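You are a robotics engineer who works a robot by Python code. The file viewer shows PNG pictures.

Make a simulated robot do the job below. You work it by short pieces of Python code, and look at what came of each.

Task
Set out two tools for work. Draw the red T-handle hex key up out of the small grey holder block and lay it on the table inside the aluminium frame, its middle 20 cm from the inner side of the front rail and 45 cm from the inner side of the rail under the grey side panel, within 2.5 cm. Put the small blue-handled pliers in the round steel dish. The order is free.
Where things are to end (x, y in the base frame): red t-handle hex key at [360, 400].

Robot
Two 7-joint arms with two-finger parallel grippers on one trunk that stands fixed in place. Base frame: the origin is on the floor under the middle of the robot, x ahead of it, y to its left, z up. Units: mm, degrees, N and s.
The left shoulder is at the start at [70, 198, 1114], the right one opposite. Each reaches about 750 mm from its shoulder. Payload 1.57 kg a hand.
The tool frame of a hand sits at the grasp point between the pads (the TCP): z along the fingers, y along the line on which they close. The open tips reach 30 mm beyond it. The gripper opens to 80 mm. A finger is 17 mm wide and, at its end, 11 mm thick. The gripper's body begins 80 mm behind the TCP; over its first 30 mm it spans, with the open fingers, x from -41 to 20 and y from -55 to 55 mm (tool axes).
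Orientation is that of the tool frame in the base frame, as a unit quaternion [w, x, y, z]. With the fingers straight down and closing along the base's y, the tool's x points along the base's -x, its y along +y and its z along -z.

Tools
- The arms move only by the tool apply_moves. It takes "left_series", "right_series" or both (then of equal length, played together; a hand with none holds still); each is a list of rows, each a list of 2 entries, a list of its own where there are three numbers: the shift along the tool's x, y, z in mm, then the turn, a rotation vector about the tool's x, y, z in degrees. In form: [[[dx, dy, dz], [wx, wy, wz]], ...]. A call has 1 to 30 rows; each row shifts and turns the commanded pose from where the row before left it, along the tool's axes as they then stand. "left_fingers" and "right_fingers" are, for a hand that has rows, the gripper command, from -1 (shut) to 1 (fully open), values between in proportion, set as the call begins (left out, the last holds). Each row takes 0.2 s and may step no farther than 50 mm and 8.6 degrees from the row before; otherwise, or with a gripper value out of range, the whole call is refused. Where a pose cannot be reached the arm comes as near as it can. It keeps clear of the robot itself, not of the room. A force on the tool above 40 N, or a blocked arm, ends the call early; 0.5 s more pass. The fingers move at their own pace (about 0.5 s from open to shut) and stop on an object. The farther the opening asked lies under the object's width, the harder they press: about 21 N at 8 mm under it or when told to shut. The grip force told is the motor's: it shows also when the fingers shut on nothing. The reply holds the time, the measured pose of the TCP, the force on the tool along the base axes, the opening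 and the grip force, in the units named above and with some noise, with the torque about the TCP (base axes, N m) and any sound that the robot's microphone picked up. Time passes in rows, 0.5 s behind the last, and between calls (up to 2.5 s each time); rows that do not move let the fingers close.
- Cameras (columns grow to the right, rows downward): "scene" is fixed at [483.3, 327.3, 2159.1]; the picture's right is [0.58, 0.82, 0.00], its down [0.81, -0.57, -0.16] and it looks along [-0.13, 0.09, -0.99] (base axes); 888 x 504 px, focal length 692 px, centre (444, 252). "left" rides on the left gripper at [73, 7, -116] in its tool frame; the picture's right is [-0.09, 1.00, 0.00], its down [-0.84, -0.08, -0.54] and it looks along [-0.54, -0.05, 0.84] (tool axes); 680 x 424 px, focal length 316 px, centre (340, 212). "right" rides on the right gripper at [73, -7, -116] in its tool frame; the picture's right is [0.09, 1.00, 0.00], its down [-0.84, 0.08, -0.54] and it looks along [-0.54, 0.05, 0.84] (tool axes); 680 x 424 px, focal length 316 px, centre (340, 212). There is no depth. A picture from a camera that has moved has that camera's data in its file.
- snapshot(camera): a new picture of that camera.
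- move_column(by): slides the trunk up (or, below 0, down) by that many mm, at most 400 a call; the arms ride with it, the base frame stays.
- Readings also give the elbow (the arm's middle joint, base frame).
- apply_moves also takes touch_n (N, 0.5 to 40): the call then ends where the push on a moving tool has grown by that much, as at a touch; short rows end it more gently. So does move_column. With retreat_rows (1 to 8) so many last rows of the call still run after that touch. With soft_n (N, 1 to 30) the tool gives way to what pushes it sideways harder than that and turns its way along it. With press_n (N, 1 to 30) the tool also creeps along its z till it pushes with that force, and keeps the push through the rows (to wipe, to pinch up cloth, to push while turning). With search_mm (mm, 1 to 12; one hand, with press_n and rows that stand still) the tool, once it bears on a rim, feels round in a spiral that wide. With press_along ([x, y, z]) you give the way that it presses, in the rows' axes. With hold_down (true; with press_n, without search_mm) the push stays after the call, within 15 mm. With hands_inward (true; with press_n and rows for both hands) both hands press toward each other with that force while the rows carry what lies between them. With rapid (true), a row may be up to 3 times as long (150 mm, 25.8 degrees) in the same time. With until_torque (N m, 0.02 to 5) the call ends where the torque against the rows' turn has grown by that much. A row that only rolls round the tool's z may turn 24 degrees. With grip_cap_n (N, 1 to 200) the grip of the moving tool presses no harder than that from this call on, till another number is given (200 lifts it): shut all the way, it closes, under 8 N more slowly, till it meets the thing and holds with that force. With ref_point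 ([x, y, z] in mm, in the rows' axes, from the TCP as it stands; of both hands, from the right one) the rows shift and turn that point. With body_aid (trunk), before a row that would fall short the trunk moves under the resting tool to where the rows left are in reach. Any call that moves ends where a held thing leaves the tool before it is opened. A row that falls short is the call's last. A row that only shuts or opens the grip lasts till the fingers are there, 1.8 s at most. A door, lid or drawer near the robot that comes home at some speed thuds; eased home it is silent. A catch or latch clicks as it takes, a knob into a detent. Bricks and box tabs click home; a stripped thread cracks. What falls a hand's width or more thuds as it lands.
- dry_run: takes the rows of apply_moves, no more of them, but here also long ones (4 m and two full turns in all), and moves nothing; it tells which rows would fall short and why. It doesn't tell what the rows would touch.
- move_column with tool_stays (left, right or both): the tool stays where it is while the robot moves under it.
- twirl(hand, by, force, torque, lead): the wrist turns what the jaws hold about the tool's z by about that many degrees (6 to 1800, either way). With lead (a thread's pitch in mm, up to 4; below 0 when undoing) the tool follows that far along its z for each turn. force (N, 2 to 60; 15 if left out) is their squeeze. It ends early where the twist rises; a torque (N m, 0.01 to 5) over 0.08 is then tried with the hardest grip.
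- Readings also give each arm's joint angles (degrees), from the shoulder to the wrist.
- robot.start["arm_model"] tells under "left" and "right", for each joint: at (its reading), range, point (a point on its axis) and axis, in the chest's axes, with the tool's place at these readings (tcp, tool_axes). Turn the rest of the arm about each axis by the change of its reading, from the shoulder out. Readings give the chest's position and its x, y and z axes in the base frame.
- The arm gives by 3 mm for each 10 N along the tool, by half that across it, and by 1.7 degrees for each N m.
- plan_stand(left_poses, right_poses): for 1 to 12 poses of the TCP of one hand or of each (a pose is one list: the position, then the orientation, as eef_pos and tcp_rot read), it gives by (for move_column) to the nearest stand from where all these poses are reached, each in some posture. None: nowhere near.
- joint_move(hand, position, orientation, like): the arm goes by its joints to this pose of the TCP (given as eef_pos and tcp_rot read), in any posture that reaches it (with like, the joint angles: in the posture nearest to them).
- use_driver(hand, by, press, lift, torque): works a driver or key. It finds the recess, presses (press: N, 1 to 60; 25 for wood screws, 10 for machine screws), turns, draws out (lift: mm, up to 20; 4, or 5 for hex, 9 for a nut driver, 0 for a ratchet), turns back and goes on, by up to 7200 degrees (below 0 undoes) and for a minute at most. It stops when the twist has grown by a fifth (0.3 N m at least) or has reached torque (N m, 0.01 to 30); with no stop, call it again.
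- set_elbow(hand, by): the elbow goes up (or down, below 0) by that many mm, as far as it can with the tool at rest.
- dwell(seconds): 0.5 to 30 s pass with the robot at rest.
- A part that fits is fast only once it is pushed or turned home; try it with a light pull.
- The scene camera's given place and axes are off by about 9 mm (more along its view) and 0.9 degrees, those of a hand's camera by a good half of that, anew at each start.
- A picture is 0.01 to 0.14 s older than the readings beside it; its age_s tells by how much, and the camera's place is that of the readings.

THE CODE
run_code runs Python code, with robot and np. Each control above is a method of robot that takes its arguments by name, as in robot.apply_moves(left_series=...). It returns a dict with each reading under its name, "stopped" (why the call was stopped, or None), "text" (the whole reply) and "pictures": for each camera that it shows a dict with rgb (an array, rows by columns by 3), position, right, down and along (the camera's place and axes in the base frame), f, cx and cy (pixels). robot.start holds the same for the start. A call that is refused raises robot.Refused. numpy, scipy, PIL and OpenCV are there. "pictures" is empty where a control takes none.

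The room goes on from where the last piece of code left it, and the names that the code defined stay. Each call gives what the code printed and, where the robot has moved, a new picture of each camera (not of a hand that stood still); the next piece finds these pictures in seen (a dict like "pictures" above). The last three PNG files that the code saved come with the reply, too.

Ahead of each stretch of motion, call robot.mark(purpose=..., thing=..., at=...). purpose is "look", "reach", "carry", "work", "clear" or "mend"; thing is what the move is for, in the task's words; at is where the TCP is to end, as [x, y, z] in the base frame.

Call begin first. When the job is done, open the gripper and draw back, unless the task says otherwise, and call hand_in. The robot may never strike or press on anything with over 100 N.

Request:
begin()

```text
The code runs in /workdir/runs/start0.
clock: 0.0
left_eef_pos: [329.3, 429.2, 1065.6]
left_tcp_rot: [-0.001, -0.001, 1.0, 0.0]
left_contact_force: [0.5, 0.0, 0.3]
left_wrist_torque: [0.02, 0.0, 0.02]
left_width: 79.8
left_finger_force: 0.0
left_joint angles: [33.6, 115.2, -13.9, 114.1, 118.4, -100.4, 16.3]
left_elbow: [37.7, 427.5, 1212.1]
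right_eef_pos: [327.4, 48.2, 1094.7]
right_tcp_rot: [-0.001, -0.001, 1.0, 0.0]
right_contact_force: [-0.2, -0.4, -1.0]
right_wrist_torque: [0.01, 0.0, 0.0]
right_width: 79.7
right_finger_force: 0.0
right_joint angles: [119.6, 15.7, -77.1, 107.0, 123.9, -99.8, 97.6]
right_elbow: [280.3, -243.3, 1243.2]
trunk travel left (down, up): [-687.0, 253.0]
chest position: [2.5, 2.3, 1113.9]
chest axes: [[1.0, 0.0004, -0.0018], [-0.0004, 1.0, -0.0014], [0.0018, 0.0014, 1.0]]
at 0 s; pictures: scene, right, left
```

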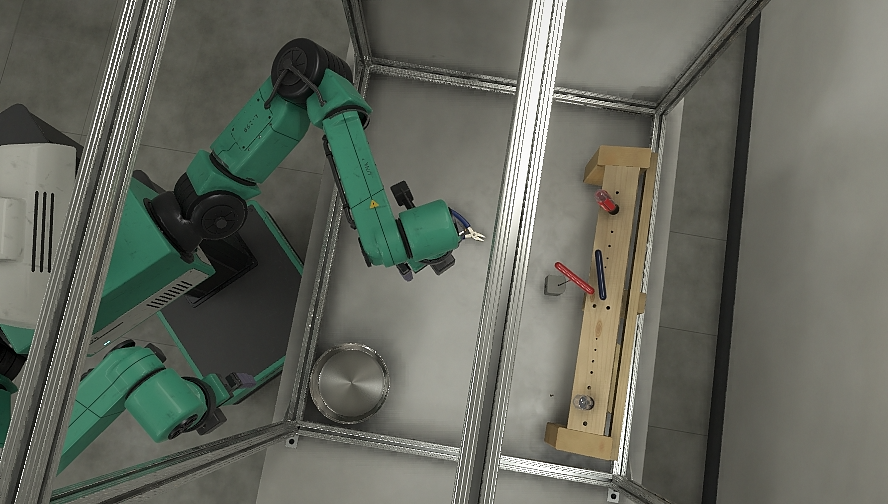

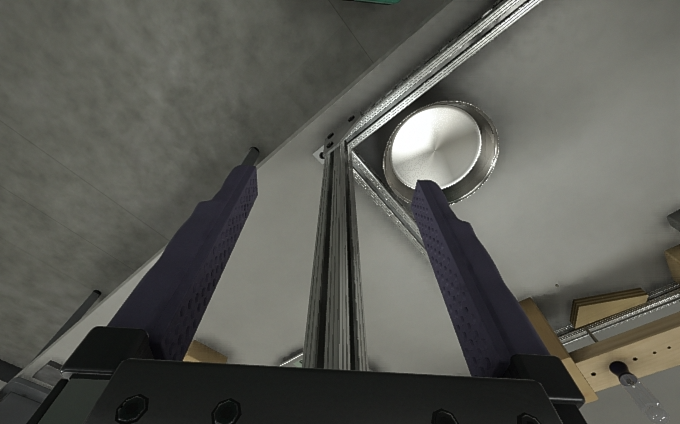

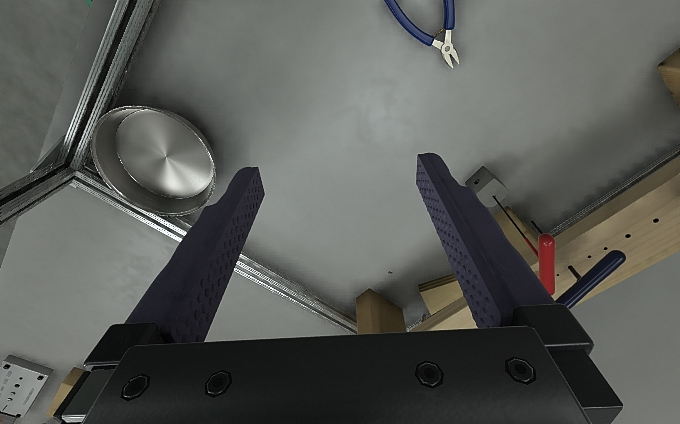

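```python
import numpy as np, cv2
from PIL import Image
S=robot.start
print(S.keys())
for k,p in S['pictures'].items():
    print(k,{a:(np.round(b,4).tolist() if a!='rgb' else b.shape) for a,b in p.items()})
print(S['arm_model'])
def crop(p,box,s,name):
    im=Image.fromarray(p['rgb'] if isinstance(p,dict) else p).crop(box)
    im=im.resize((im.width*s,im.height*s),Image.LANCZOS); im.save(name)
P0=S['pictures']
crop(P0['scene'],(280,30,700,504),3,'a.png')
crop(P0['left'],(340,0,680,340),4,'b.png')
crop(P0['scene'],(520,220,640,330),9,'c.png')
```

```text
dict_keys(['stopped', 'text', 'clock', 'left_eef_pos', 'left_tcp_rot', 'left_contact_force', 'left_wrist_torque', 'left_width', 'left_finger_force', 'left_joint angles', 'left_elbow', 'right_eef_pos', 'right_tcp_rot', 'right_contact_force', 'right_wrist_torque', 'right_width', 'right_finger_force', 'right_joint angles', 'right_elbow', 'trunk travel left (down, up)', 'chest position', 'chest axes', 'pictures', 'arm_model'])
scene {'position': [483.3, 327.3, 2159.1], 'right': [0.576, 0.8174, 0.0], 'down': [0.8068, -0.5685, -0.1611], 'along': [-0.1317, 0.0928, -0.9869], 'f': 692.4, 'cx': 444.0, 'cy': 252.0, 'age_s': 0.06, 'rgb': (504, 888, 3)}
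right {'position': [255.1, 42.1, 1210.7], 'right': [-0.0932, 0.9956, -0.0003], 'down': [0.8376, 0.0786, 0.5406], 'along': [0.5382, 0.0501, -0.8413], 'f': 315.7, 'cx': 340.0, 'cy': 212.0, 'age_s': 0.042, 'rgb': (424, 680, 3)}
left {'position': [255.9, 437.3, 1179.9], 'right': [0.0941, 0.9956, -0.0006], 'down': [0.8377, -0.0788, 0.5405], 'along': [0.5381, -0.0514, -0.8413], 'f': 315.7, 'cx': 340.0, 'cy': 212.0, 'age_s': 0.016, 'rgb': (424, 680, 3)}
{'left': {'at': [33.63, 115.23, -13.86, 114.07, 118.45, -100.44, 16.26], 'range': [[-66.0, 170.0], [-23.0, 147.0], [-147.0, 147.0], [2.0, 144.0], [-164.0, 164.0], [-115.0, 115.0], [-172.0, 172.0]], 'point': [[68.0, 131.9, 0.6], [68.0, 196.7, 0.7], [50.3, 264.5, 27.4], [34.7, 425.5, 99.6], [125.3, 424.4, 129.3], [324.4, 426.0, 165.0], [324.5, 426.1, 110.0]], 'axis': [[0.0, -1.0, -0.0014], [0.8316, -0.0008, 0.5553], [0.2367, -0.9041, -0.3557], [0.2885, 0.415, -0.8628], [-0.9436, 0.276, -0.1828], [-0.2802, -0.9599, -0.0033], [-0.0025, -0.0027, 1.0]], 'slides': [False, False, False, False, False, False, False], 'tcp': [324.9, 426.5, -45.0], 'tool_axes': [[-1.0, 0.0002, -0.0025], [0.0002, 1.0, 0.0027], [0.0025, 0.0027, -1.0]]}, 'right': {'at': [119.63, 15.68, -77.07, 107.02, 123.92, -99.8, 97.63], 'range': [[-66.0, 170.0], [-23.0, 147.0], [-147.0, 147.0], [2.0, 144.0], [-164.0, 164.0], [-115.0, 115.0], [-172.0, 172.0]], 'point': [[68.0, -135.1, 0.2], [68.0, -200.0, 0.1], [130.7, -220.3, 35.9], [280.2, -241.6, 128.4], [291.3, -152.1, 159.5], [322.6, 44.9, 193.0], [322.7, 45.0, 138.0]], 'axis': [[0.0, -1.0, -0.0014], [0.496, 0.0013, -0.8683], [0.836, -0.2709, 0.4772], [-0.5359, -0.2166, 0.816], [-0.1322, 0.9761, 0.1724], [0.991, 0.1337, 0.0025], [0.0022, 0.0025, -1.0]], 'slides': [False, False, False, False, False, False, False], 'tcp':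 [323.0, 45.4, -17.0], 'tool_axes': [[-1.0, -0.0009, -0.0022], [-0.0009, 1.0, 0.0025], [0.0022, 0.0025, -1.0]]}}
at 0 s; pictures: a.png, b.png, c.png
```

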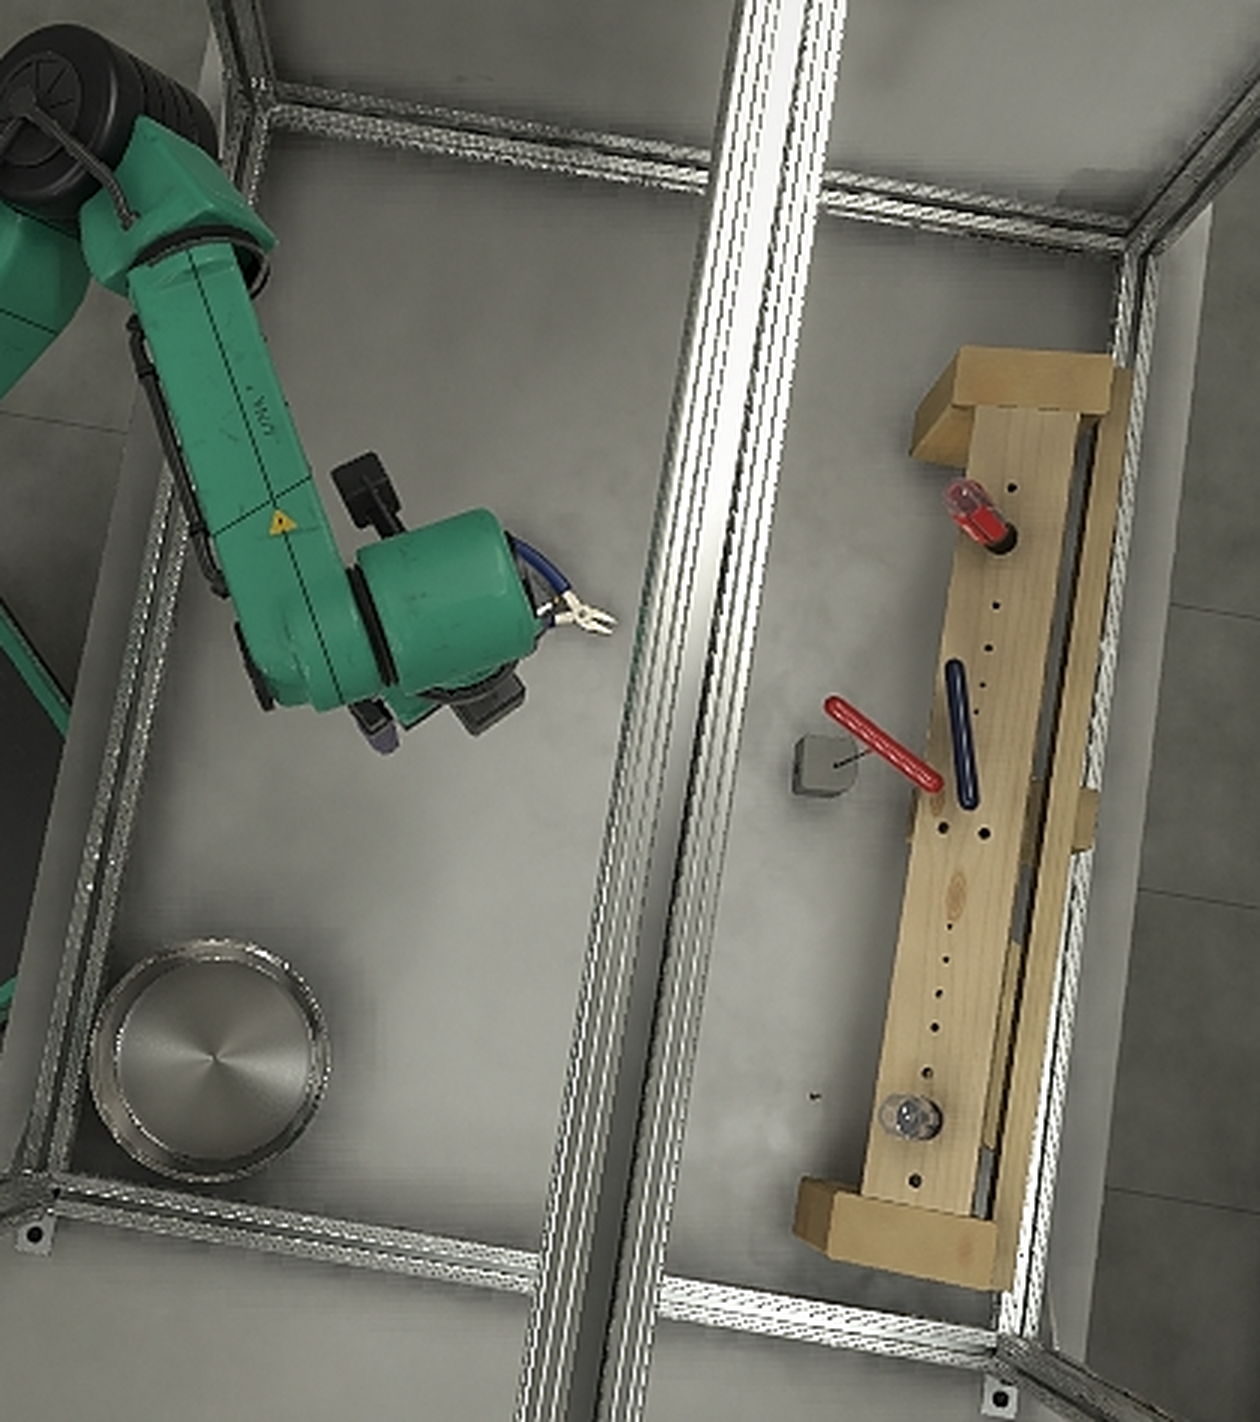

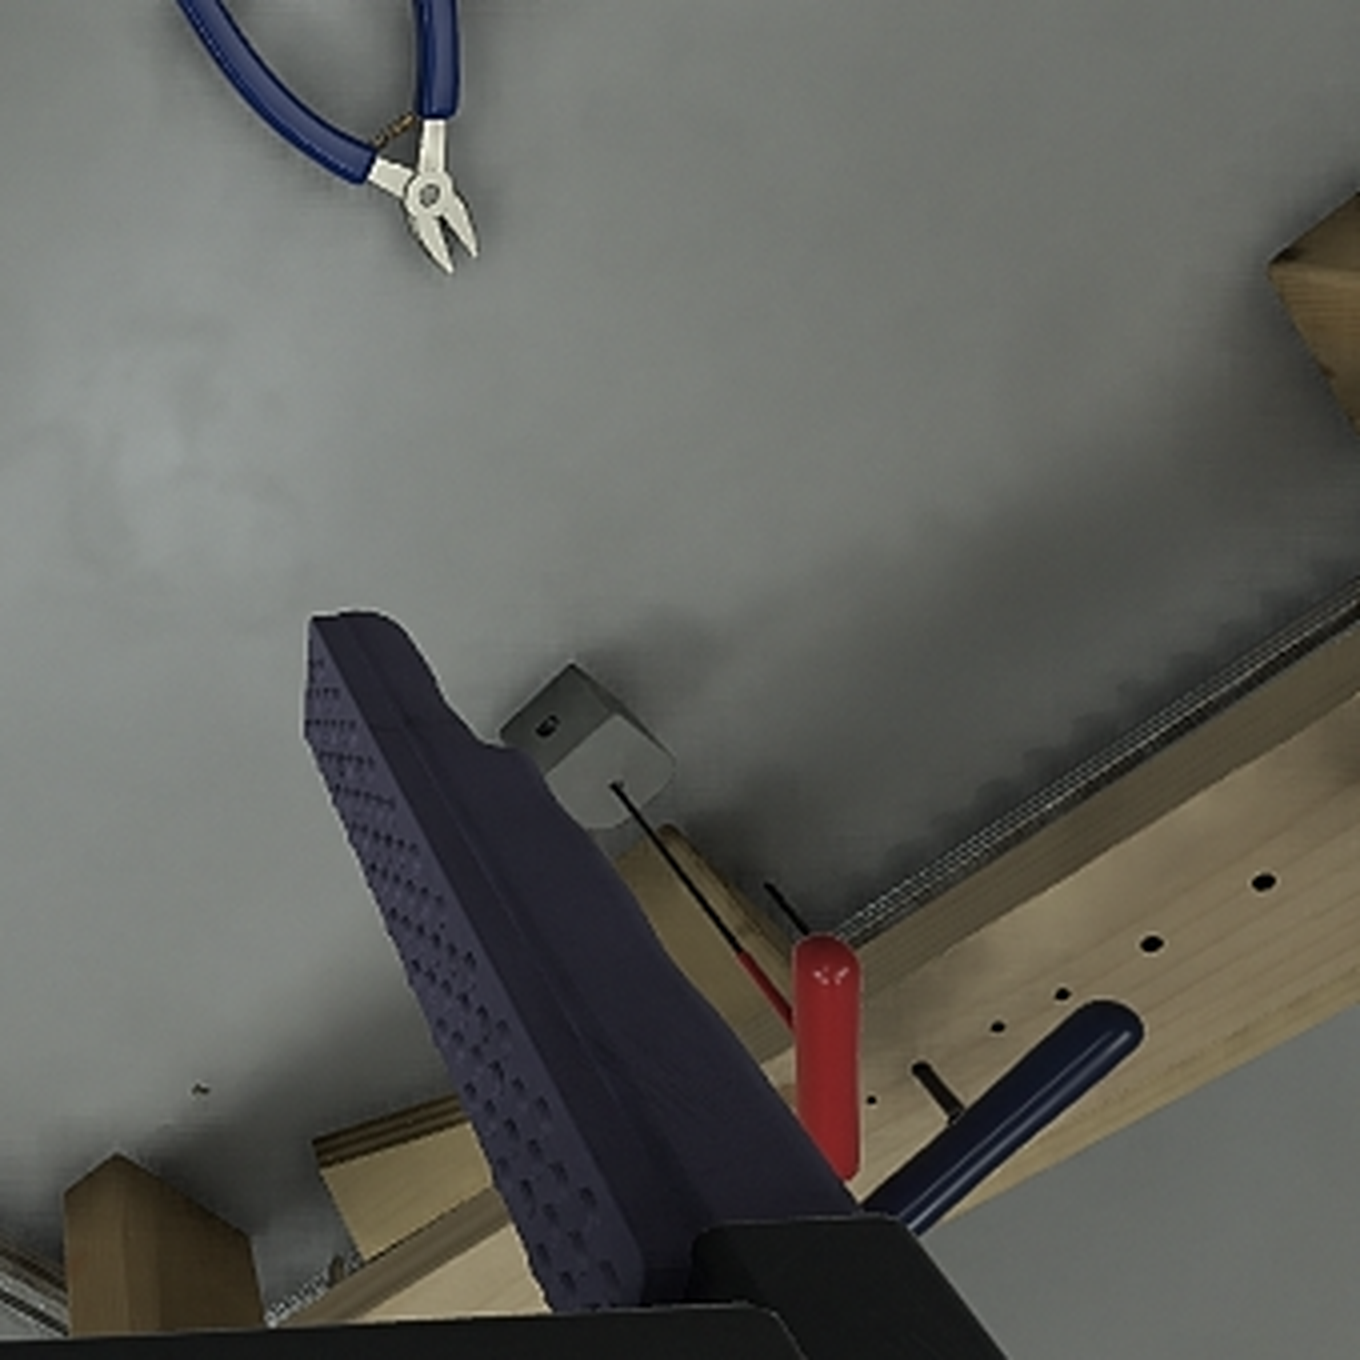

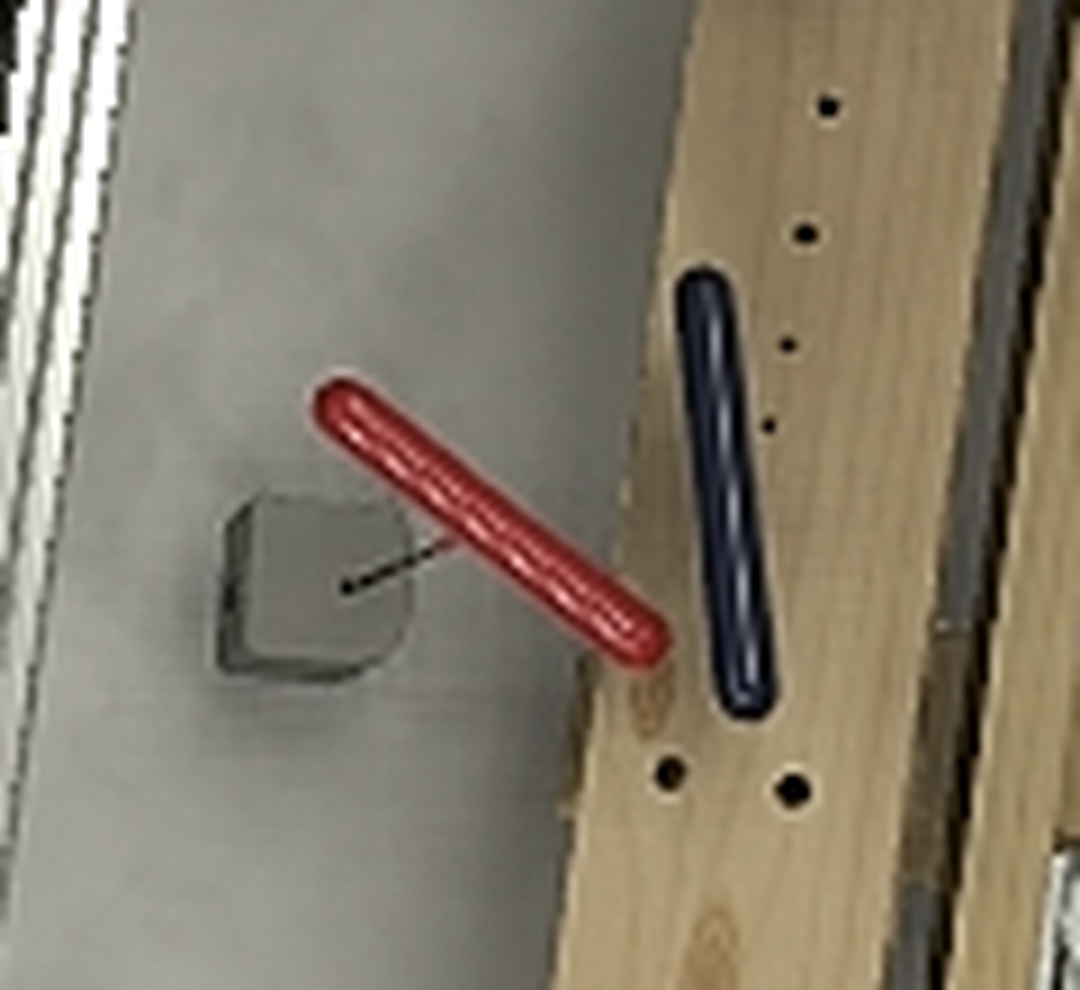

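```python
def ray(p,u,v):
    d=np.array(p['along'])+np.array(p['right'])*(u-p['cx'])/p['f']+np.array(p['down'])*(v-p['cy'])/p['f']
    return np.array(p['position'],float),d/np.linalg.norm(d)
def tri(*obs):
    A=np.zeros((3,3));b=np.zeros(3);R=[]
    for p,u,v in obs:
        o,d=ray(p,u,v);M=np.eye(3)-np.outer(d,d);A+=M;b+=M@o;R.append((o,M))
    x=np.linalg.solve(A,b)
    return np.round(x,1),[round(float(np.linalg.norm(M@(x-o))),1) for o,M in R]
def onz(p,u,v,z):
    o,d=ray(p,u,v);return o+d*(z-o[2])/d[2]
def proj(p,X):
    r=np.array(X,float)-np.array(p['position']);z=r@np.array(p['along'])
    return np.array([p['cx']+p['f']*(r@np.array(p['right']))/z,p['cy']+p['f']*(r@np.array(p['down']))/z])
sc,L,Rr=P0['scene'],P0['left'],P0['right']
print('hole',tri((sc,558.3,285.3),(L,493.75,196.5)))
print('pivot',tri((sc,474.3,235.7),(L,447,48.5)))
print('dish',tri((sc,351.3,383.3),(L,166,157),(Rr,436,147)),tri((L,166,157),(Rr,436,147)))
print('screw',tri((sc,551.7,395.7),(L,390,272.3),(Rr,557,285)),tri((L,390,272.3),(Rr,557,285)))
print('red1',tri((sc,557.6,265),(L,547,242)))
print('red2',tri((sc,591.2,291),(L,548.7,289)))
print('blue1',tri((sc,598,252.5),(L,617,258)))
crop(sc,(420,180,520,280),10,'a.png')
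crop(Rr,(290,60,520,260),5,'b.png')
crop(L,(30,70,260,270),5,'c.png')
```

```text
hole (array([481.7, 606.1, 824.3]), [10.7, 10.7])
pivot (array([305.7, 531.7, 818.1]), [12.3, 12.3])
dish (array([404.4, 179.1, 786.6]), [19.8, 10.4, 12.2]) (array([401.6, 191. , 788.1]), [3.0, 3.0])
screw (array([646.3, 478. , 786. ]), [14.6, 11.2, 7.0]) (array([646.1, 486.9, 783.5]), [5.3, 5.3])
red1 (array([452.1, 597.8, 955. ]), [8.5, 8.5])
red2 (array([523.1, 621.3, 946.2]), [9.2, 9.2])
blue1 (array([475.4, 666.9, 957.3]), [7.0, 7.0])
at 0 s; pictures: a.png, b.png, c.png
```

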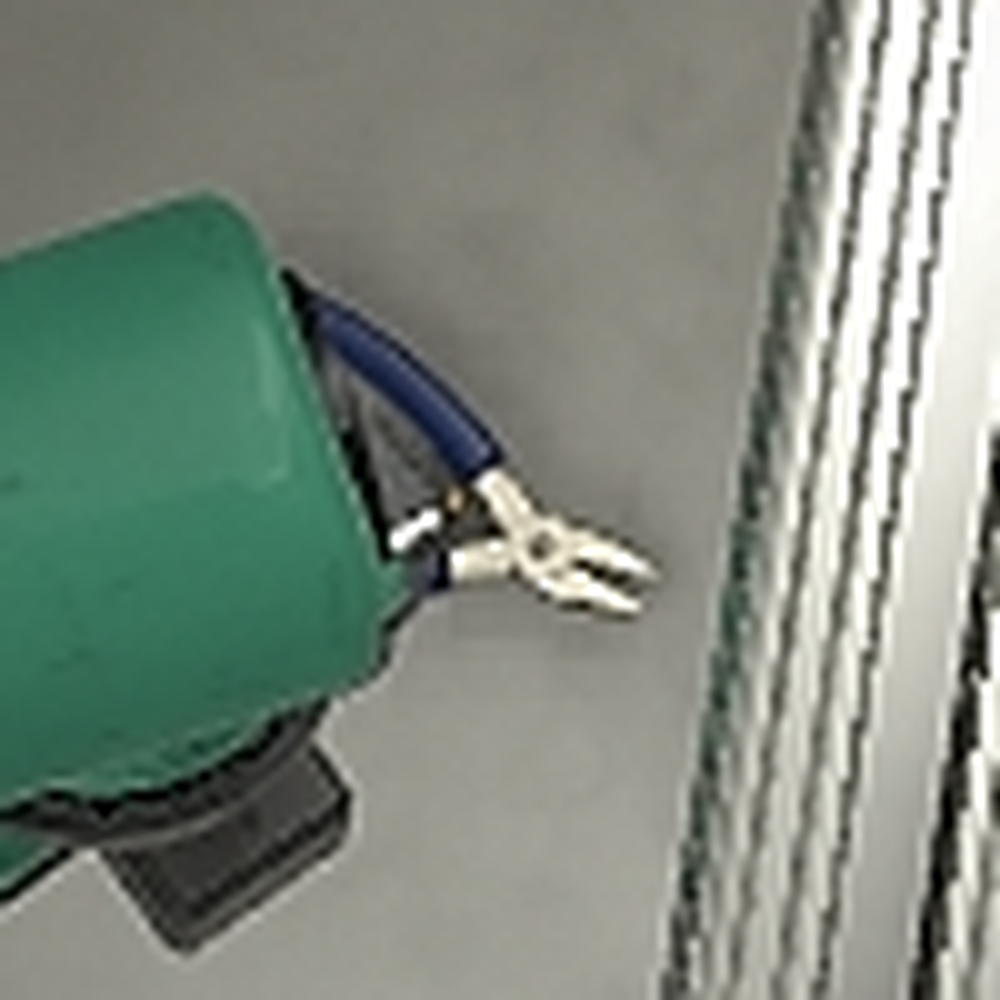

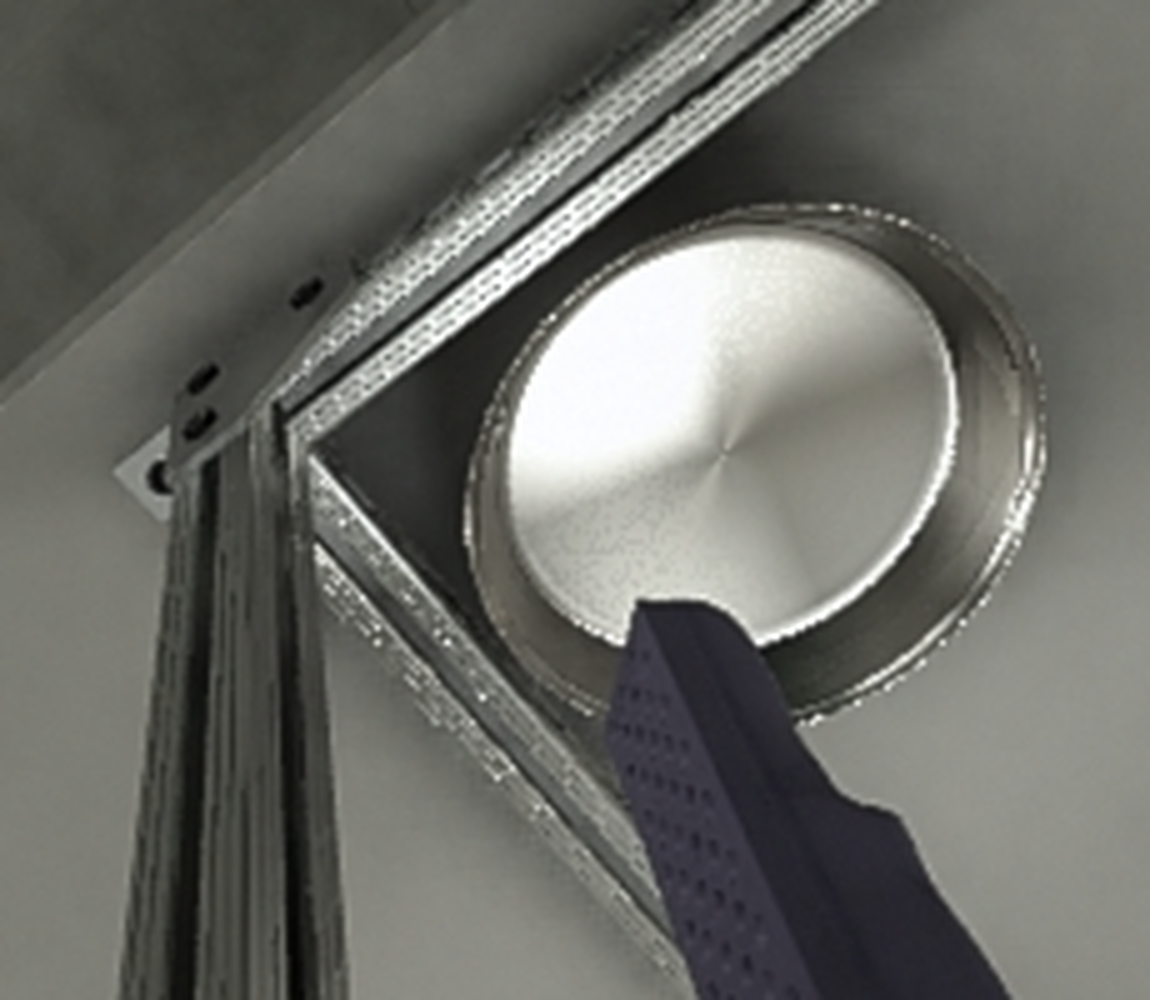

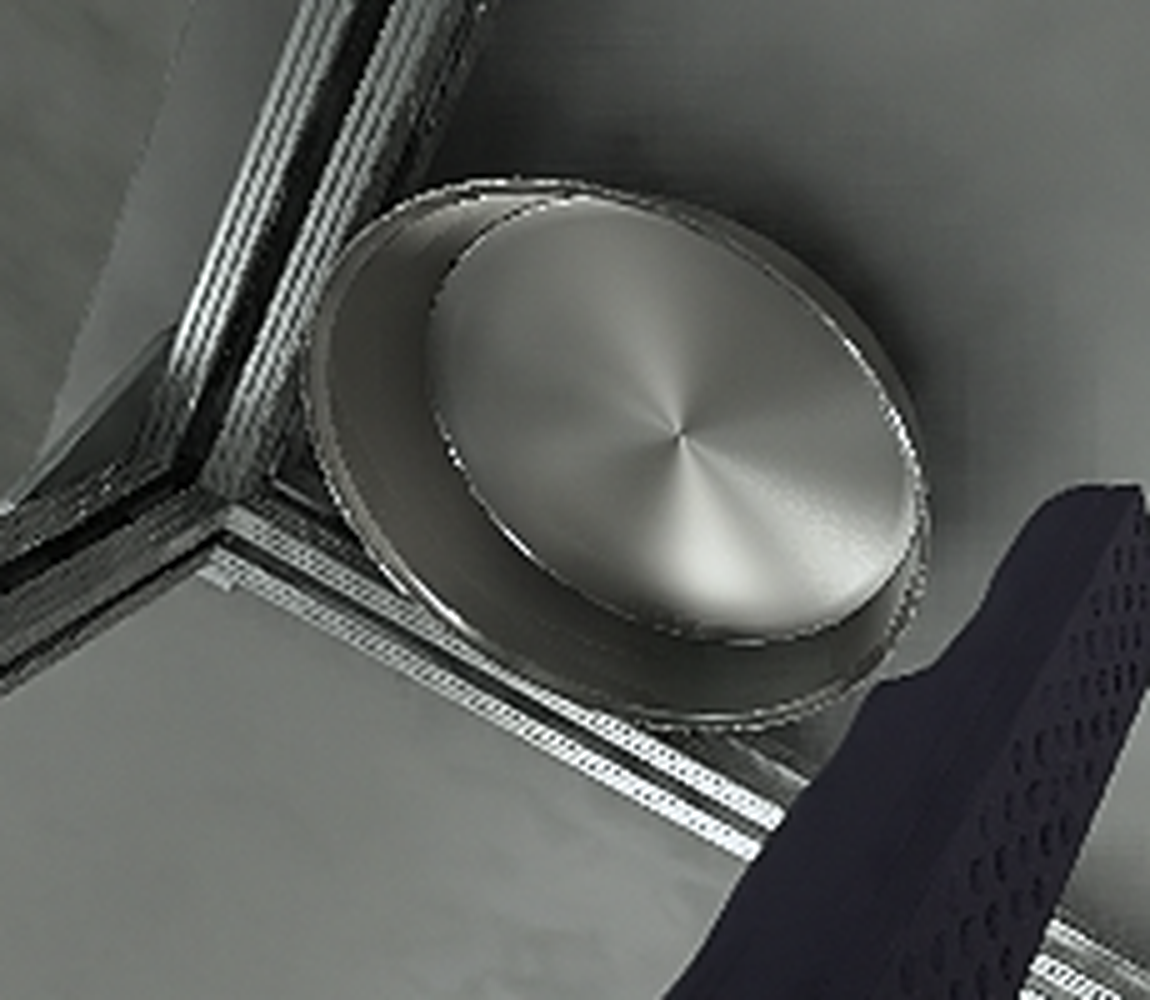

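```python
def gcrop(p,box,s,name,step=10,gain=1.0):
    a=(p['rgb'] if isinstance(p,dict) else p)
    a=np.clip(a.astype(float)*gain,0,255).astype(np.uint8)
    im=np.array(Image.fromarray(a).crop(box).resize(((box[2]-box[0])*s,(box[3]-box[1])*s),Image.BICUBIC))
    for x in range(-(-box[0]//step)*step,box[2],step):
        X=(x-box[0])*s; cv2.line(im,(X,0),(X,8),(255,255,0),1); cv2.putText(im,str(x),(X+2,20),0,0.4,(255,255,0),1)
    for y in range(-(-box[1]//step)*step,box[3],step):
        Y=(y-box[1])*s; cv2.line(im,(0,Y),(8,Y),(255,255,0),1); cv2.putText(im,str(y),(10,Y+4),0,0.4,(255,255,0),1)
    Image.fromarray(im).save(name)
gcrop(Rr,(500,190,680,424),6,'a.png',20,1.3)
gcrop(sc,(530,300,670,504),6,'b.png',20)
gcrop(L,(220,130,480,230),6,'c.png',20,1.6)
for n,(u,v) in dict(FR=(301,421),FL=(371,73),BL=(653,115),BR=(612,471)).items(): print(n,onz(sc,u,v,800))
```

```text
FR [412.1314107   42.85811587 800.        ]
FL [-93.26862332 548.13498352 800.        ]
BL [316.12691776 970.56614385 800.        ]
BR [828.02167562 473.07377905 800.        ]
at 0 s; pictures: a.png, b.png, c.png
```

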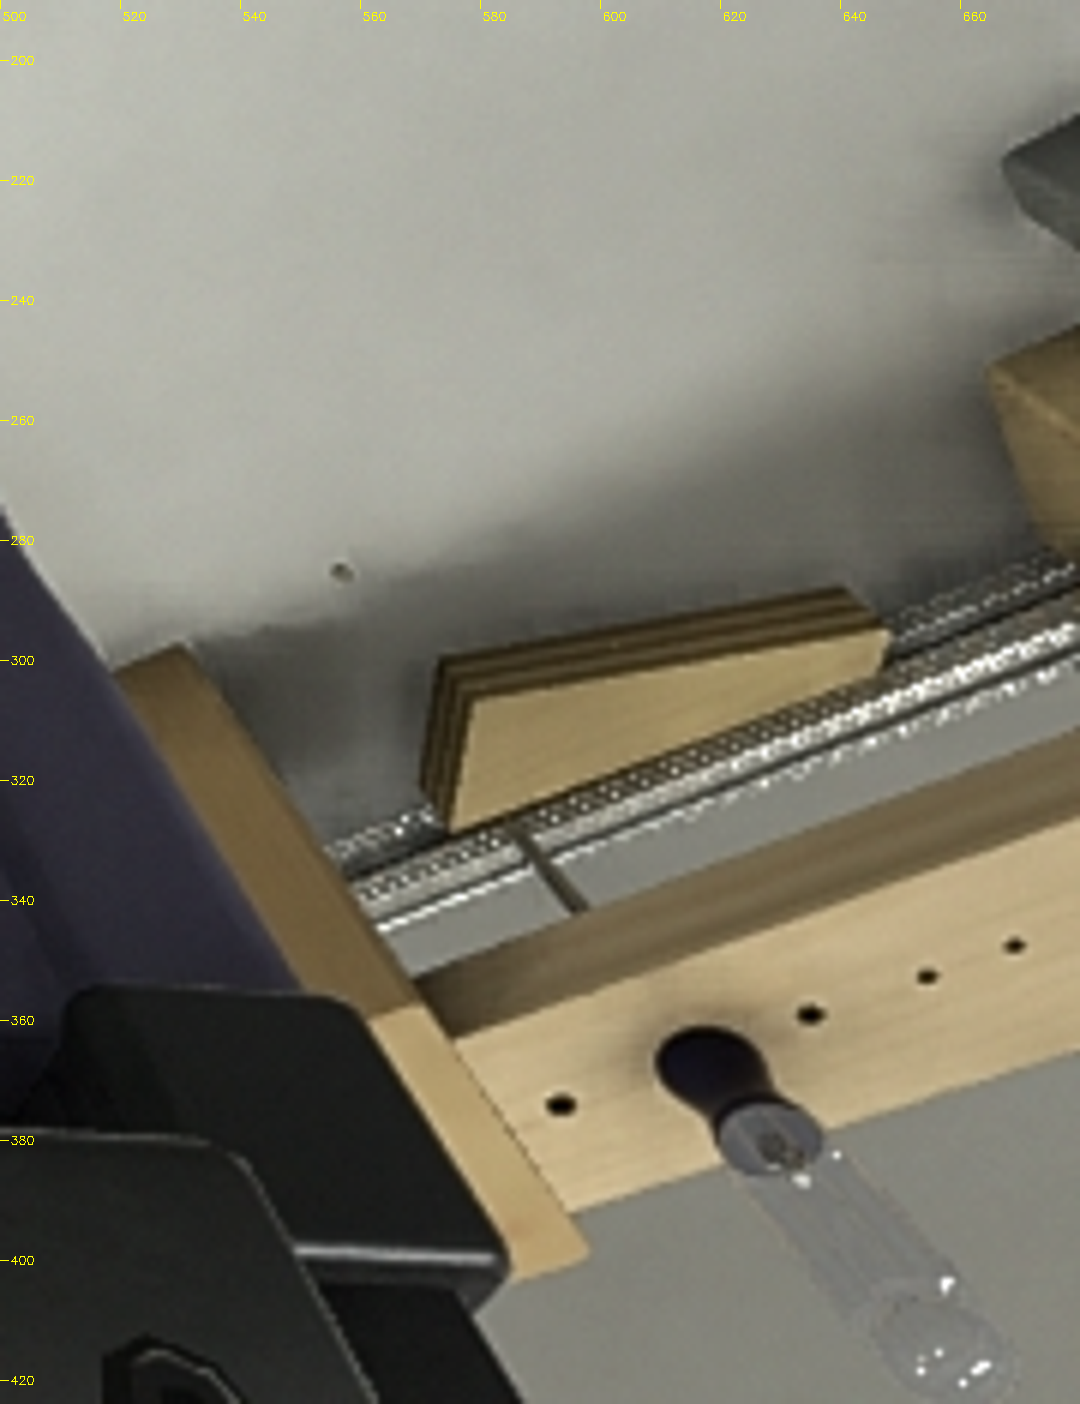

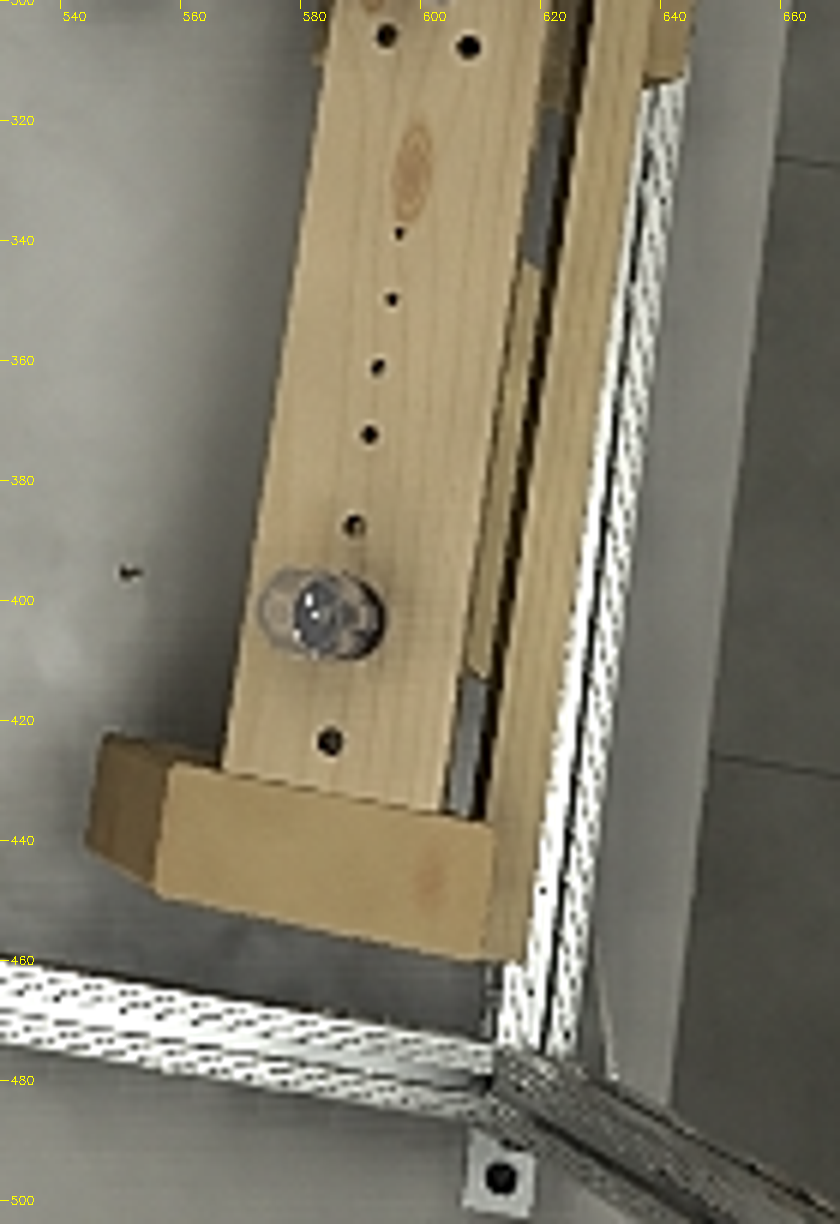

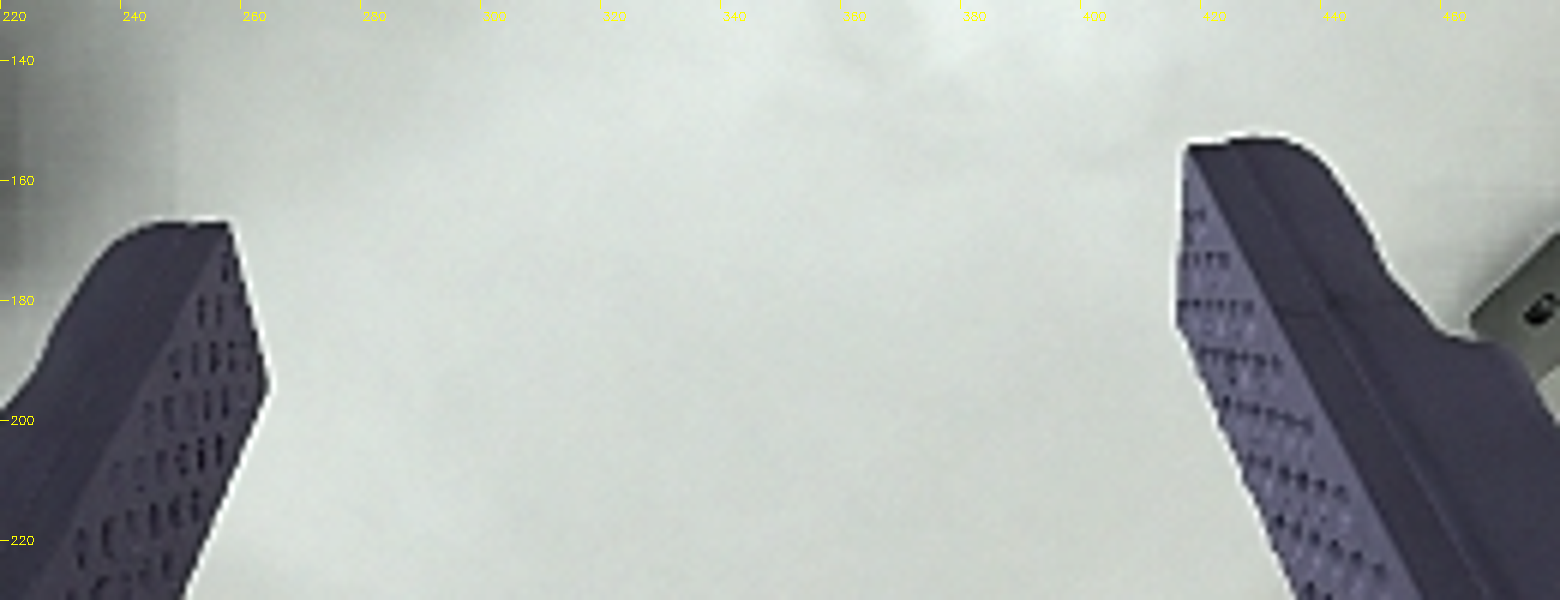

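```python
from scipy.spatial.transform import Rotation as Rot, Slerp
from scipy.optimize import least_squares
def q2R(q): return Rot.from_quat([q[1],q[2],q[3],q[0]])
def R2q(R):
    q=R.as_quat(); return [q[3],q[0],q[1],q[2]]
def camM(p): return np.array([p['right'],p['down'],p['along']],float).T
# nominal mount in tool frame
def mount(r,h):
    Rt=q2R(r[h+'_tcp_rot']).as_matrix();p=r['pictures'][h]
    return Rt.T@(np.array(p['position'])-np.array(r[h+'_eef_pos'])),Rt.T@camM(p)
for h in('left','right'): print(h,[np.round(a,3) for a in mount(S,h)])
def corr(p,e):
    M=camM(p);M2=M@Rot.from_rotvec(np.radians(e[3:6])).as_matrix()
    q=dict(p);q['position']=np.array(p['position'])+M@e[:3];q['right'],q['down'],q['along']=M2.T
    return q
def toolcam(h):
    t,M=mount(S,h);p=dict(S['pictures'][h]);p['position']=t;p['right'],p['down'],p['along']=M.T;return p
views={'s0':('scene',sc),'l0':('left',L),'r0':('right',Rr),'lt':('left',toolcam('left')),'rt':('right',toolcam('right'))}
obs={
'dish':{'s0':(351.3,383.3),'l0':(166.4,157),'r0':(435.4,150.5)},
'screw':{'s0':(551.6,395.4),'l0':(390,272.3),'r0':(556.9,285.3)},
'hole':{'s0':(558.3,285.3),'l0':(493.75,196.5)},
'pivot':{'s0':(474.3,234.6),'l0':(447.1,48.5)},
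'hA':{'s0':(585,423.5),'r0':(593.5,374.2)},'hB':{'s0':(589,387.4),'r0':(635,359)},
'hC':{'s0':(591.6,372.3),'r0':(654.5,352.6)},'hD':{'s0':(593,361.2),'r0':(669,347.5)},
'h1':{'s0':(612,231.8),'l0':(655.75,220.3)},'h2':{'s0':(609.6,246),'l0':(627.75,235.75)},
'h3':{'s0':(607.6,258.3),'l0':(605.5,248.5)},'h4':{'s0':(605.4,267.2),'l0':(589.3,256.8)},
'footR':{'s0':(547.5,422),'l0':(369.5,288.3),'r0':(530.3,297.3)},
'footL':{'s0':(584,181.7),'l0':(657,66)},
'topR1':{'s0':(558.3,427.2),'r0':(568.7,357.5)},'topR2':{'s0':(612,437.3),'r0':(598.3,398.5)},
'bolt':{'s0':(291.7,441.7),'r0':(322.8,155.4)},
'tip1':{'s0':(486,237.6),'l0':(459,64.6)},'tip2':{'s0':(484.3,240.8),'l0':(452.7,68.3)},
}
fixed=[('lt',(8.5,-39.9,30),(258.3,167)),('lt',(-8.5,-39.9,30),(265,194)),('lt',(8.5,39.9,30),(417.8,154.2)),('lt',(-8.5,39.9,30),(416,184))]
for v,X,uv in fixed: print(proj(views[v][1],X),uv)
def BA(extra=None,usefixed=1/2.5,show=True):
    names=list(obs);cams=['scene','left','right']
    x0=np.concatenate([np.zeros(18)]+[tri(*[(views[v][1],*uv) for v,uv in obs[n].items()])[0] for n in names])
    def unpack(x):
        E={c:x[6*i:6*i+6] for i,c in enumerate(cams)}
        return E,{n:x[18+3*i:21+3*i] for i,n in enumerate(names)}
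    def f(x):
        E,X=unpack(x);V={v:corr(p,E[c]) for v,(c,p) in views.items()}
        r=[E['scene']/np.array([5,5,9,.55,.55,.55]),E['left']/np.array([3,3,4,.33,.33,.33]),E['right']/np.array([3,3,4,.33,.33,.33])]
        for n in names:
            for v,uv in obs[n].items(): r.append((proj(V[v],X[n])-uv)/0.7)
        for v,Xf,uv in fixed: r.append((proj(V[v],Xf)-uv)*usefixed)
        if extra: r.append(np.array(extra(X)))
        return np.concatenate(r)
    s=least_squares(f,x0,loss='soft_l1',f_scale=2);E,X=unpack(s.x)
    V={v:corr(p,E[c]) for v,(c,p) in views.items()}
    C=np.linalg.inv(s.jac.T@s.jac);sd=np.sqrt(np.diag(C))
    if show:
        for c in cams: print(c,np.round(E[c],2))
        for i,n in enumerate(names): print(n,np.round(X[n],1),'sd',np.round(sd[18+3*i:21+3*i],1),{v:np.round(proj(V[v],X[n])-uv,1).tolist() for v,uv in obs[n].items()})
        for v,Xf,uv in fixed: print(np.round(proj(V[v],Xf)-uv,1))
    return E,X,V
E,X,V=BA(usefixed=0)
E,X,V=BA()
```

```text
left [array([  73.612,    8.247, -114.153]), array([[-0.096, -0.836, -0.54 ],
       [ 0.995, -0.08 , -0.052],
       [ 0.   , -0.542,  0.84 ]])]
right [array([  72.544,   -5.955, -115.855]), array([[ 0.091, -0.837, -0.54 ],
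       [ 0.996,  0.077,  0.049],
       [ 0.   , -0.542,  0.84 ]])]
[257.27058826 172.59804715] (258.3, 167)
[264.85995083 201.47780621] (265, 194)
[417.23779137 158.41698119] (417.8, 154.2)
[416.05992463 188.82961925] (416, 184)
scene [ 2.24 -1.94  5.05  0.52  0.86  0.37]
left [ 0.63  3.37 -1.8  -0.19  0.13 -0.32]
right [-1.39 -3.05  1.13  0.22 -0.16 -0.05]
dish [406.2 188.1 785.2] sd [3.5 3.  5.6] {'s0': [0.4, -0.6], 'l0': [-0.1, 0.4], 'r0': [-0.3, -0.2]}
screw [653.3 490.1 775.8] sd [5.  3.9 6.1] {'s0': [-0.1, -0.0], 'l0': [0.1, -0.0], 'r0': [-0.0, 0.1]}
hole [488.3 624.  815.3] sd [4.3 4.5 6.2] {'s0': [0.1, -0.2], 'l0': [-0.1, 0.1]}
pivot [307.3 555.1 780.2] sd [3.6 4.3 9.4] {'s0': [-0.0, 0.1], 'l0': [0.0, -0.0]}
hA [707.9 492.3 918. ] sd [5.1 3.9 5.1] {'s0': [0.0, -0.1], 'r0': [-0.1, 0.1]}
hB [663.3 535.8 917.1] sd [4.8 4.  5.1] {'s0': [0.0, -0.0], 'r0': [-0.0, 0.0]}
hC [645.2 555.7 917. ] sd [4.7 4.1 5.1] {'s0': [0.0, -0.1], 'r0': [-0.1, 0.1]}
hD [631.4 569.6 916.9] sd [4.6 4.2 5.2] {'s0': [0.0, -0.1], 'r0': [-0.1, 0.1]}
h1 [466.8 740.9 917.8] sd [4.  5.1 5. ] {'s0': [0.0, -0.1], 'l0': [-0.0, 0.0]}
h2 [485.2 721.1 917.4] sd [4.1 5.  5. ] {'s0': [0.0, -0.0], 'l0': [-0.0, 0.0]}
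h3 [501.  704.1 917.4] sd [4.2 4.8 5. ] {'s0': [-0.0, 0.0], 'l0': [0.0, -0.0]}
h4 [511.6 690.7 917.4] sd [4.2 4.7 5. ] {'s0': [-0.0, 0.1], 'l0': [0.0, -0.0]}
footR [689.  452.9 776.6] sd [5.2 3.8 6.1] {'s0': [-0.1, 0.1], 'l0': [0.1, -0.1], 'r0': [-0.0, 0.1]}
footL [348.6 806.  774.6] sd [4.  6.3 7.1] {'s0': [0.0, 0.2], 'l0': [0.0, -0.1]}
topR1 [688.8 451.3 903.2] sd [4.9 3.7 5.1] {'s0': [-0.1, 0.5], 'r0': [0.3, -0.2]}
topR2 [750.8 513.8 932.9] sd [5.4 4.  5.1] {'s0': [-0.0, 0.1], 'r0': [0.0, -0.0]}
bolt [430.9  31.  779.8] sd [4.1 3.5 7.9] {'s0': [-0.1, 0.2], 'r0': [0.2, -0.1]}
tip1 [325.8 571.1 778.3] sd [3.7 4.4 8.8] {'s0': [-0.0, 0.0], 'l0': [0.0, -0.0]}
tip2 [329.2 564.2 778.3] sd [3.7 4.3 8.7] {'s0': [-0.1, 0.1], 'l0': [0.1, -0.0]}
[-1.9 -2.2]
[-1.2 -0.2]
[-3.1 -2.6]
[-2.5 -2. ]
scene [ 2.13 -1.92  6.41  0.51  0.81  0.35]
left [-0.38  2.45 -1.3  -0.19  0.11 -0.37]
right [-1.75 -3.47  1.23  0.26 -0.2  -0.08]
dish [405.6 187.3 784.9] sd [2.3 2.3 4.1] {'s0': [0.4, -0.6], 'l0': [-0.1, 0.4], 'r0': [-0.3, -0.2]}
screw [652.5 489.1 775.1] sd [4.  2.4 5. ] {'s0': [-0.1, -0.0], 'l0': [0.1, -0.0], 'r0': [-0.0, 0.1]}
hole [487.5 622.9 814.3] sd [3.1 2.9 5.1] {'s0': [0.1, -0.2], 'l0': [-0.1, 0.0]}
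pivot [306.6 553.9 779.3] sd [2.  2.9 8.8] {'s0': [-0.0, 0.1], 'l0': [0.0, -0.0]}
hA [707.  491.4 917.2] sd [4.1 2.5 4.2] {'s0': [0.0, -0.1], 'r0': [-0.1, 0.1]}
hB [662.5 534.9 916.3] sd [3.9 2.6 4.2] {'s0': [0.0, -0.0], 'r0': [-0.0, 0.0]}
hC [644.4 554.7 916.2] sd [3.8 2.7 4.3] {'s0': [0.0, -0.1], 'r0': [-0.1, 0.1]}
hD [630.6 568.6 916. ] sd [3.7 2.7 4.3] {'s0': [0.0, -0.1], 'r0': [-0.1, 0.1]}
h1 [466.  739.9 916.8] sd [2.8 3.6 3.8] {'s0': [0.0, -0.1], 'l0': [-0.0, 0.0]}
h2 [484.3 720.1 916.3] sd [2.9 3.4 3.8] {'s0': [0.0, -0.0], 'l0': [-0.0, 0.0]}
h3 [500.2 703.1 916.4] sd [3.  3.2 3.8] {'s0': [-0.0, 0.0], 'l0': [0.0, -0.0]}
h4 [510.8 689.7 916.4] sd [3.1 3.1 3.8] {'s0': [-0.0, 0.1], 'l0': [0.0, -0.0]}
footR [688.1 451.9 775.9] sd [4.2 2.3 4.9] {'s0': [-0.1, 0.0], 'l0': [0.1, -0.1], 'r0': [-0.0, 0.1]}
footL [347.7 804.8 773.5] sd [2.6 4.8 6.1] {'s0': [0.0, 0.2], 'l0': [0.0, -0.1]}
topR1 [688.  450.4 902.4] sd [4.  2.4 4.2] {'s0': [-0.1, 0.5], 'r0': [0.3, -0.2]}
topR2 [749.9 512.9 932.1] sd [4.5 2.7 4.2] {'s0': [-0.0, 0.1], 'r0': [0.0, -0.0]}
bolt [430.3  30.2 779.6] sd [3.2 3.2 6.6] {'s0': [-0.1, 0.2], 'r0': [0.2, -0.1]}
tip1 [325.1 569.9 777.4] sd [2.1 3.  8. ] {'s0': [-0.0, 0.1], 'l0': [0.0, -0.0]}
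tip2 [328.5 563.  777.3] sd [2.2 2.9 8. ] {'s0': [-0.1, 0.1], 'l0': [0.1, -0.0]}
[-0.  -0.5]
[0.6 1.4]
[-0.7 -0.9]
[-0.3 -0.2]
at 0 s; pictures: none, as the robot has not moved
```

```python
s0,l0,r0=V['s0'],V['l0'],V['r0']
print('red1',tri((s0,558,265.3),(l0,547,242.3)))
print('red2',tri((s0,591,290.8),(l0,548.7,289)))
print('blue1',tri((s0,598,252.5),(l0,617,258)), onz(s0,603,296.5,945))
for z in (775,805):
  print(z,{n:np.round(onz(s0,u,v,z),0).tolist() for n,(u,v) in dict(FR=(303,420),FL=(371,74),BL=(652,116),BR=(611,471)).items()})
# ortho view
def ortho(p,z,x0,x1,y0,y1,s=1.5):
    xs=np.arange(x1,x0,-1/s);ys=np.arange(y1,y0,-1/s)
    Xg,Yg=np.meshgrid(xs,ys,indexing='ij');r=np.stack([Xg,Yg,np.full_like(Xg,z)],-1)-np.array(p['position'])
    zz=r@np.array(p['along']);u=p['cx']+p['f']*(r@np.array(p['right']))/zz-.5;v=p['cy']+p['f']*(r@np.array(p['down']))/zz-.5
    u[zz<=0]=-10
    im=cv2.remap(np.ascontiguousarray(p['rgb']),u.astype(np.float32),v.astype(np.float32),cv2.INTER_CUBIC)
    st=100 if s<2.5 else 20
    for x in range(-(-int(x0)//st)*st,int(x1),st):
        Y=int((x1-x)*s);cv2.line(im,(0,Y),(12,Y),(255,255,0),1);cv2.putText(im,'x%d'%x,(14,Y+4),0,.4,(255,255,0),1)
        for y in range(-(-int(y0)//st)*st,int(y1),st): cv2.circle(im,(int((y1-y)*s),Y),1,(255,255,0),-1)
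    for y in range(-(-int(y0)//st)*st,int(y1),st):
        Xp=int((y1-y)*s);cv2.line(im,(Xp,0),(Xp,12),(255,255,0),1);cv2.putText(im,'y%d'%y,(Xp+2,24),0,.4,(255,255,0),1)
    return im
Image.fromarray(ortho(s0,775,-200,950,-50,1100,1.2)).save('a.png')
Image.fromarray(ortho(l0,781,200,400,440,640,5)).save('b.png')
gcrop(L,(460,160,640,320),7,'c.png',20,1.4)
# dish rim
pts={'s0':[(280+x/3,30+y/3) for x,y in [(90,1060),(330,1060),(212,938),(208,1182)]],
'l0':[(30+x/5,70+y/5) for x,y in [(303,380),(520,178),(930,540),(720,730),(430,615)]],
'r0':[(290+x/5,60+y/5) for x,y in [(465,525),(825,203),(1046,430),(890,688),(550,320)]]}
def f(x): return [np.linalg.norm(onz(V[v],*uv,x[2])[:2]-x[:2])-x[3] for v in pts for uv in pts[v]]
s=least_squares(f,[405,187,820,80]);print('rim',s.x,np.round(s.fun,1))
```

```text
red1 (array([458.7, 614.2, 948.1]), [0.3, 0.3])
red2 (array([528.3, 635.8, 943.3]), [0.4, 0.4])
blue1 (array([481.9, 684.8, 950.5]), [0.6, 0.6]) [548.65121089 646.01684096 945.        ]
775 {'FR': [409.0, 70.0, 775.0], 'FL': [-100.0, 581.0, 775.0], 'BL': [318.0, 1008.0, 775.0], 'BR': [833.0, 496.0, 775.0]}
805 {'FR': [410.0, 75.0, 805.0], 'FL': [-87.0, 575.0, 805.0], 'BL': [321.0, 993.0, 805.0], 'BR': [825.0, 492.0, 805.0]}
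rim [405.92811281 187.35516338 814.90249972  75.68466856] [-0.   0.1  0.3 -0.1  0.3  0.6 -0.4 -0.8 -0.4  0.9 -0.5 -0.7  1.2 -0.5]
at 0 s; pictures: a.png, b.png, c.png
```

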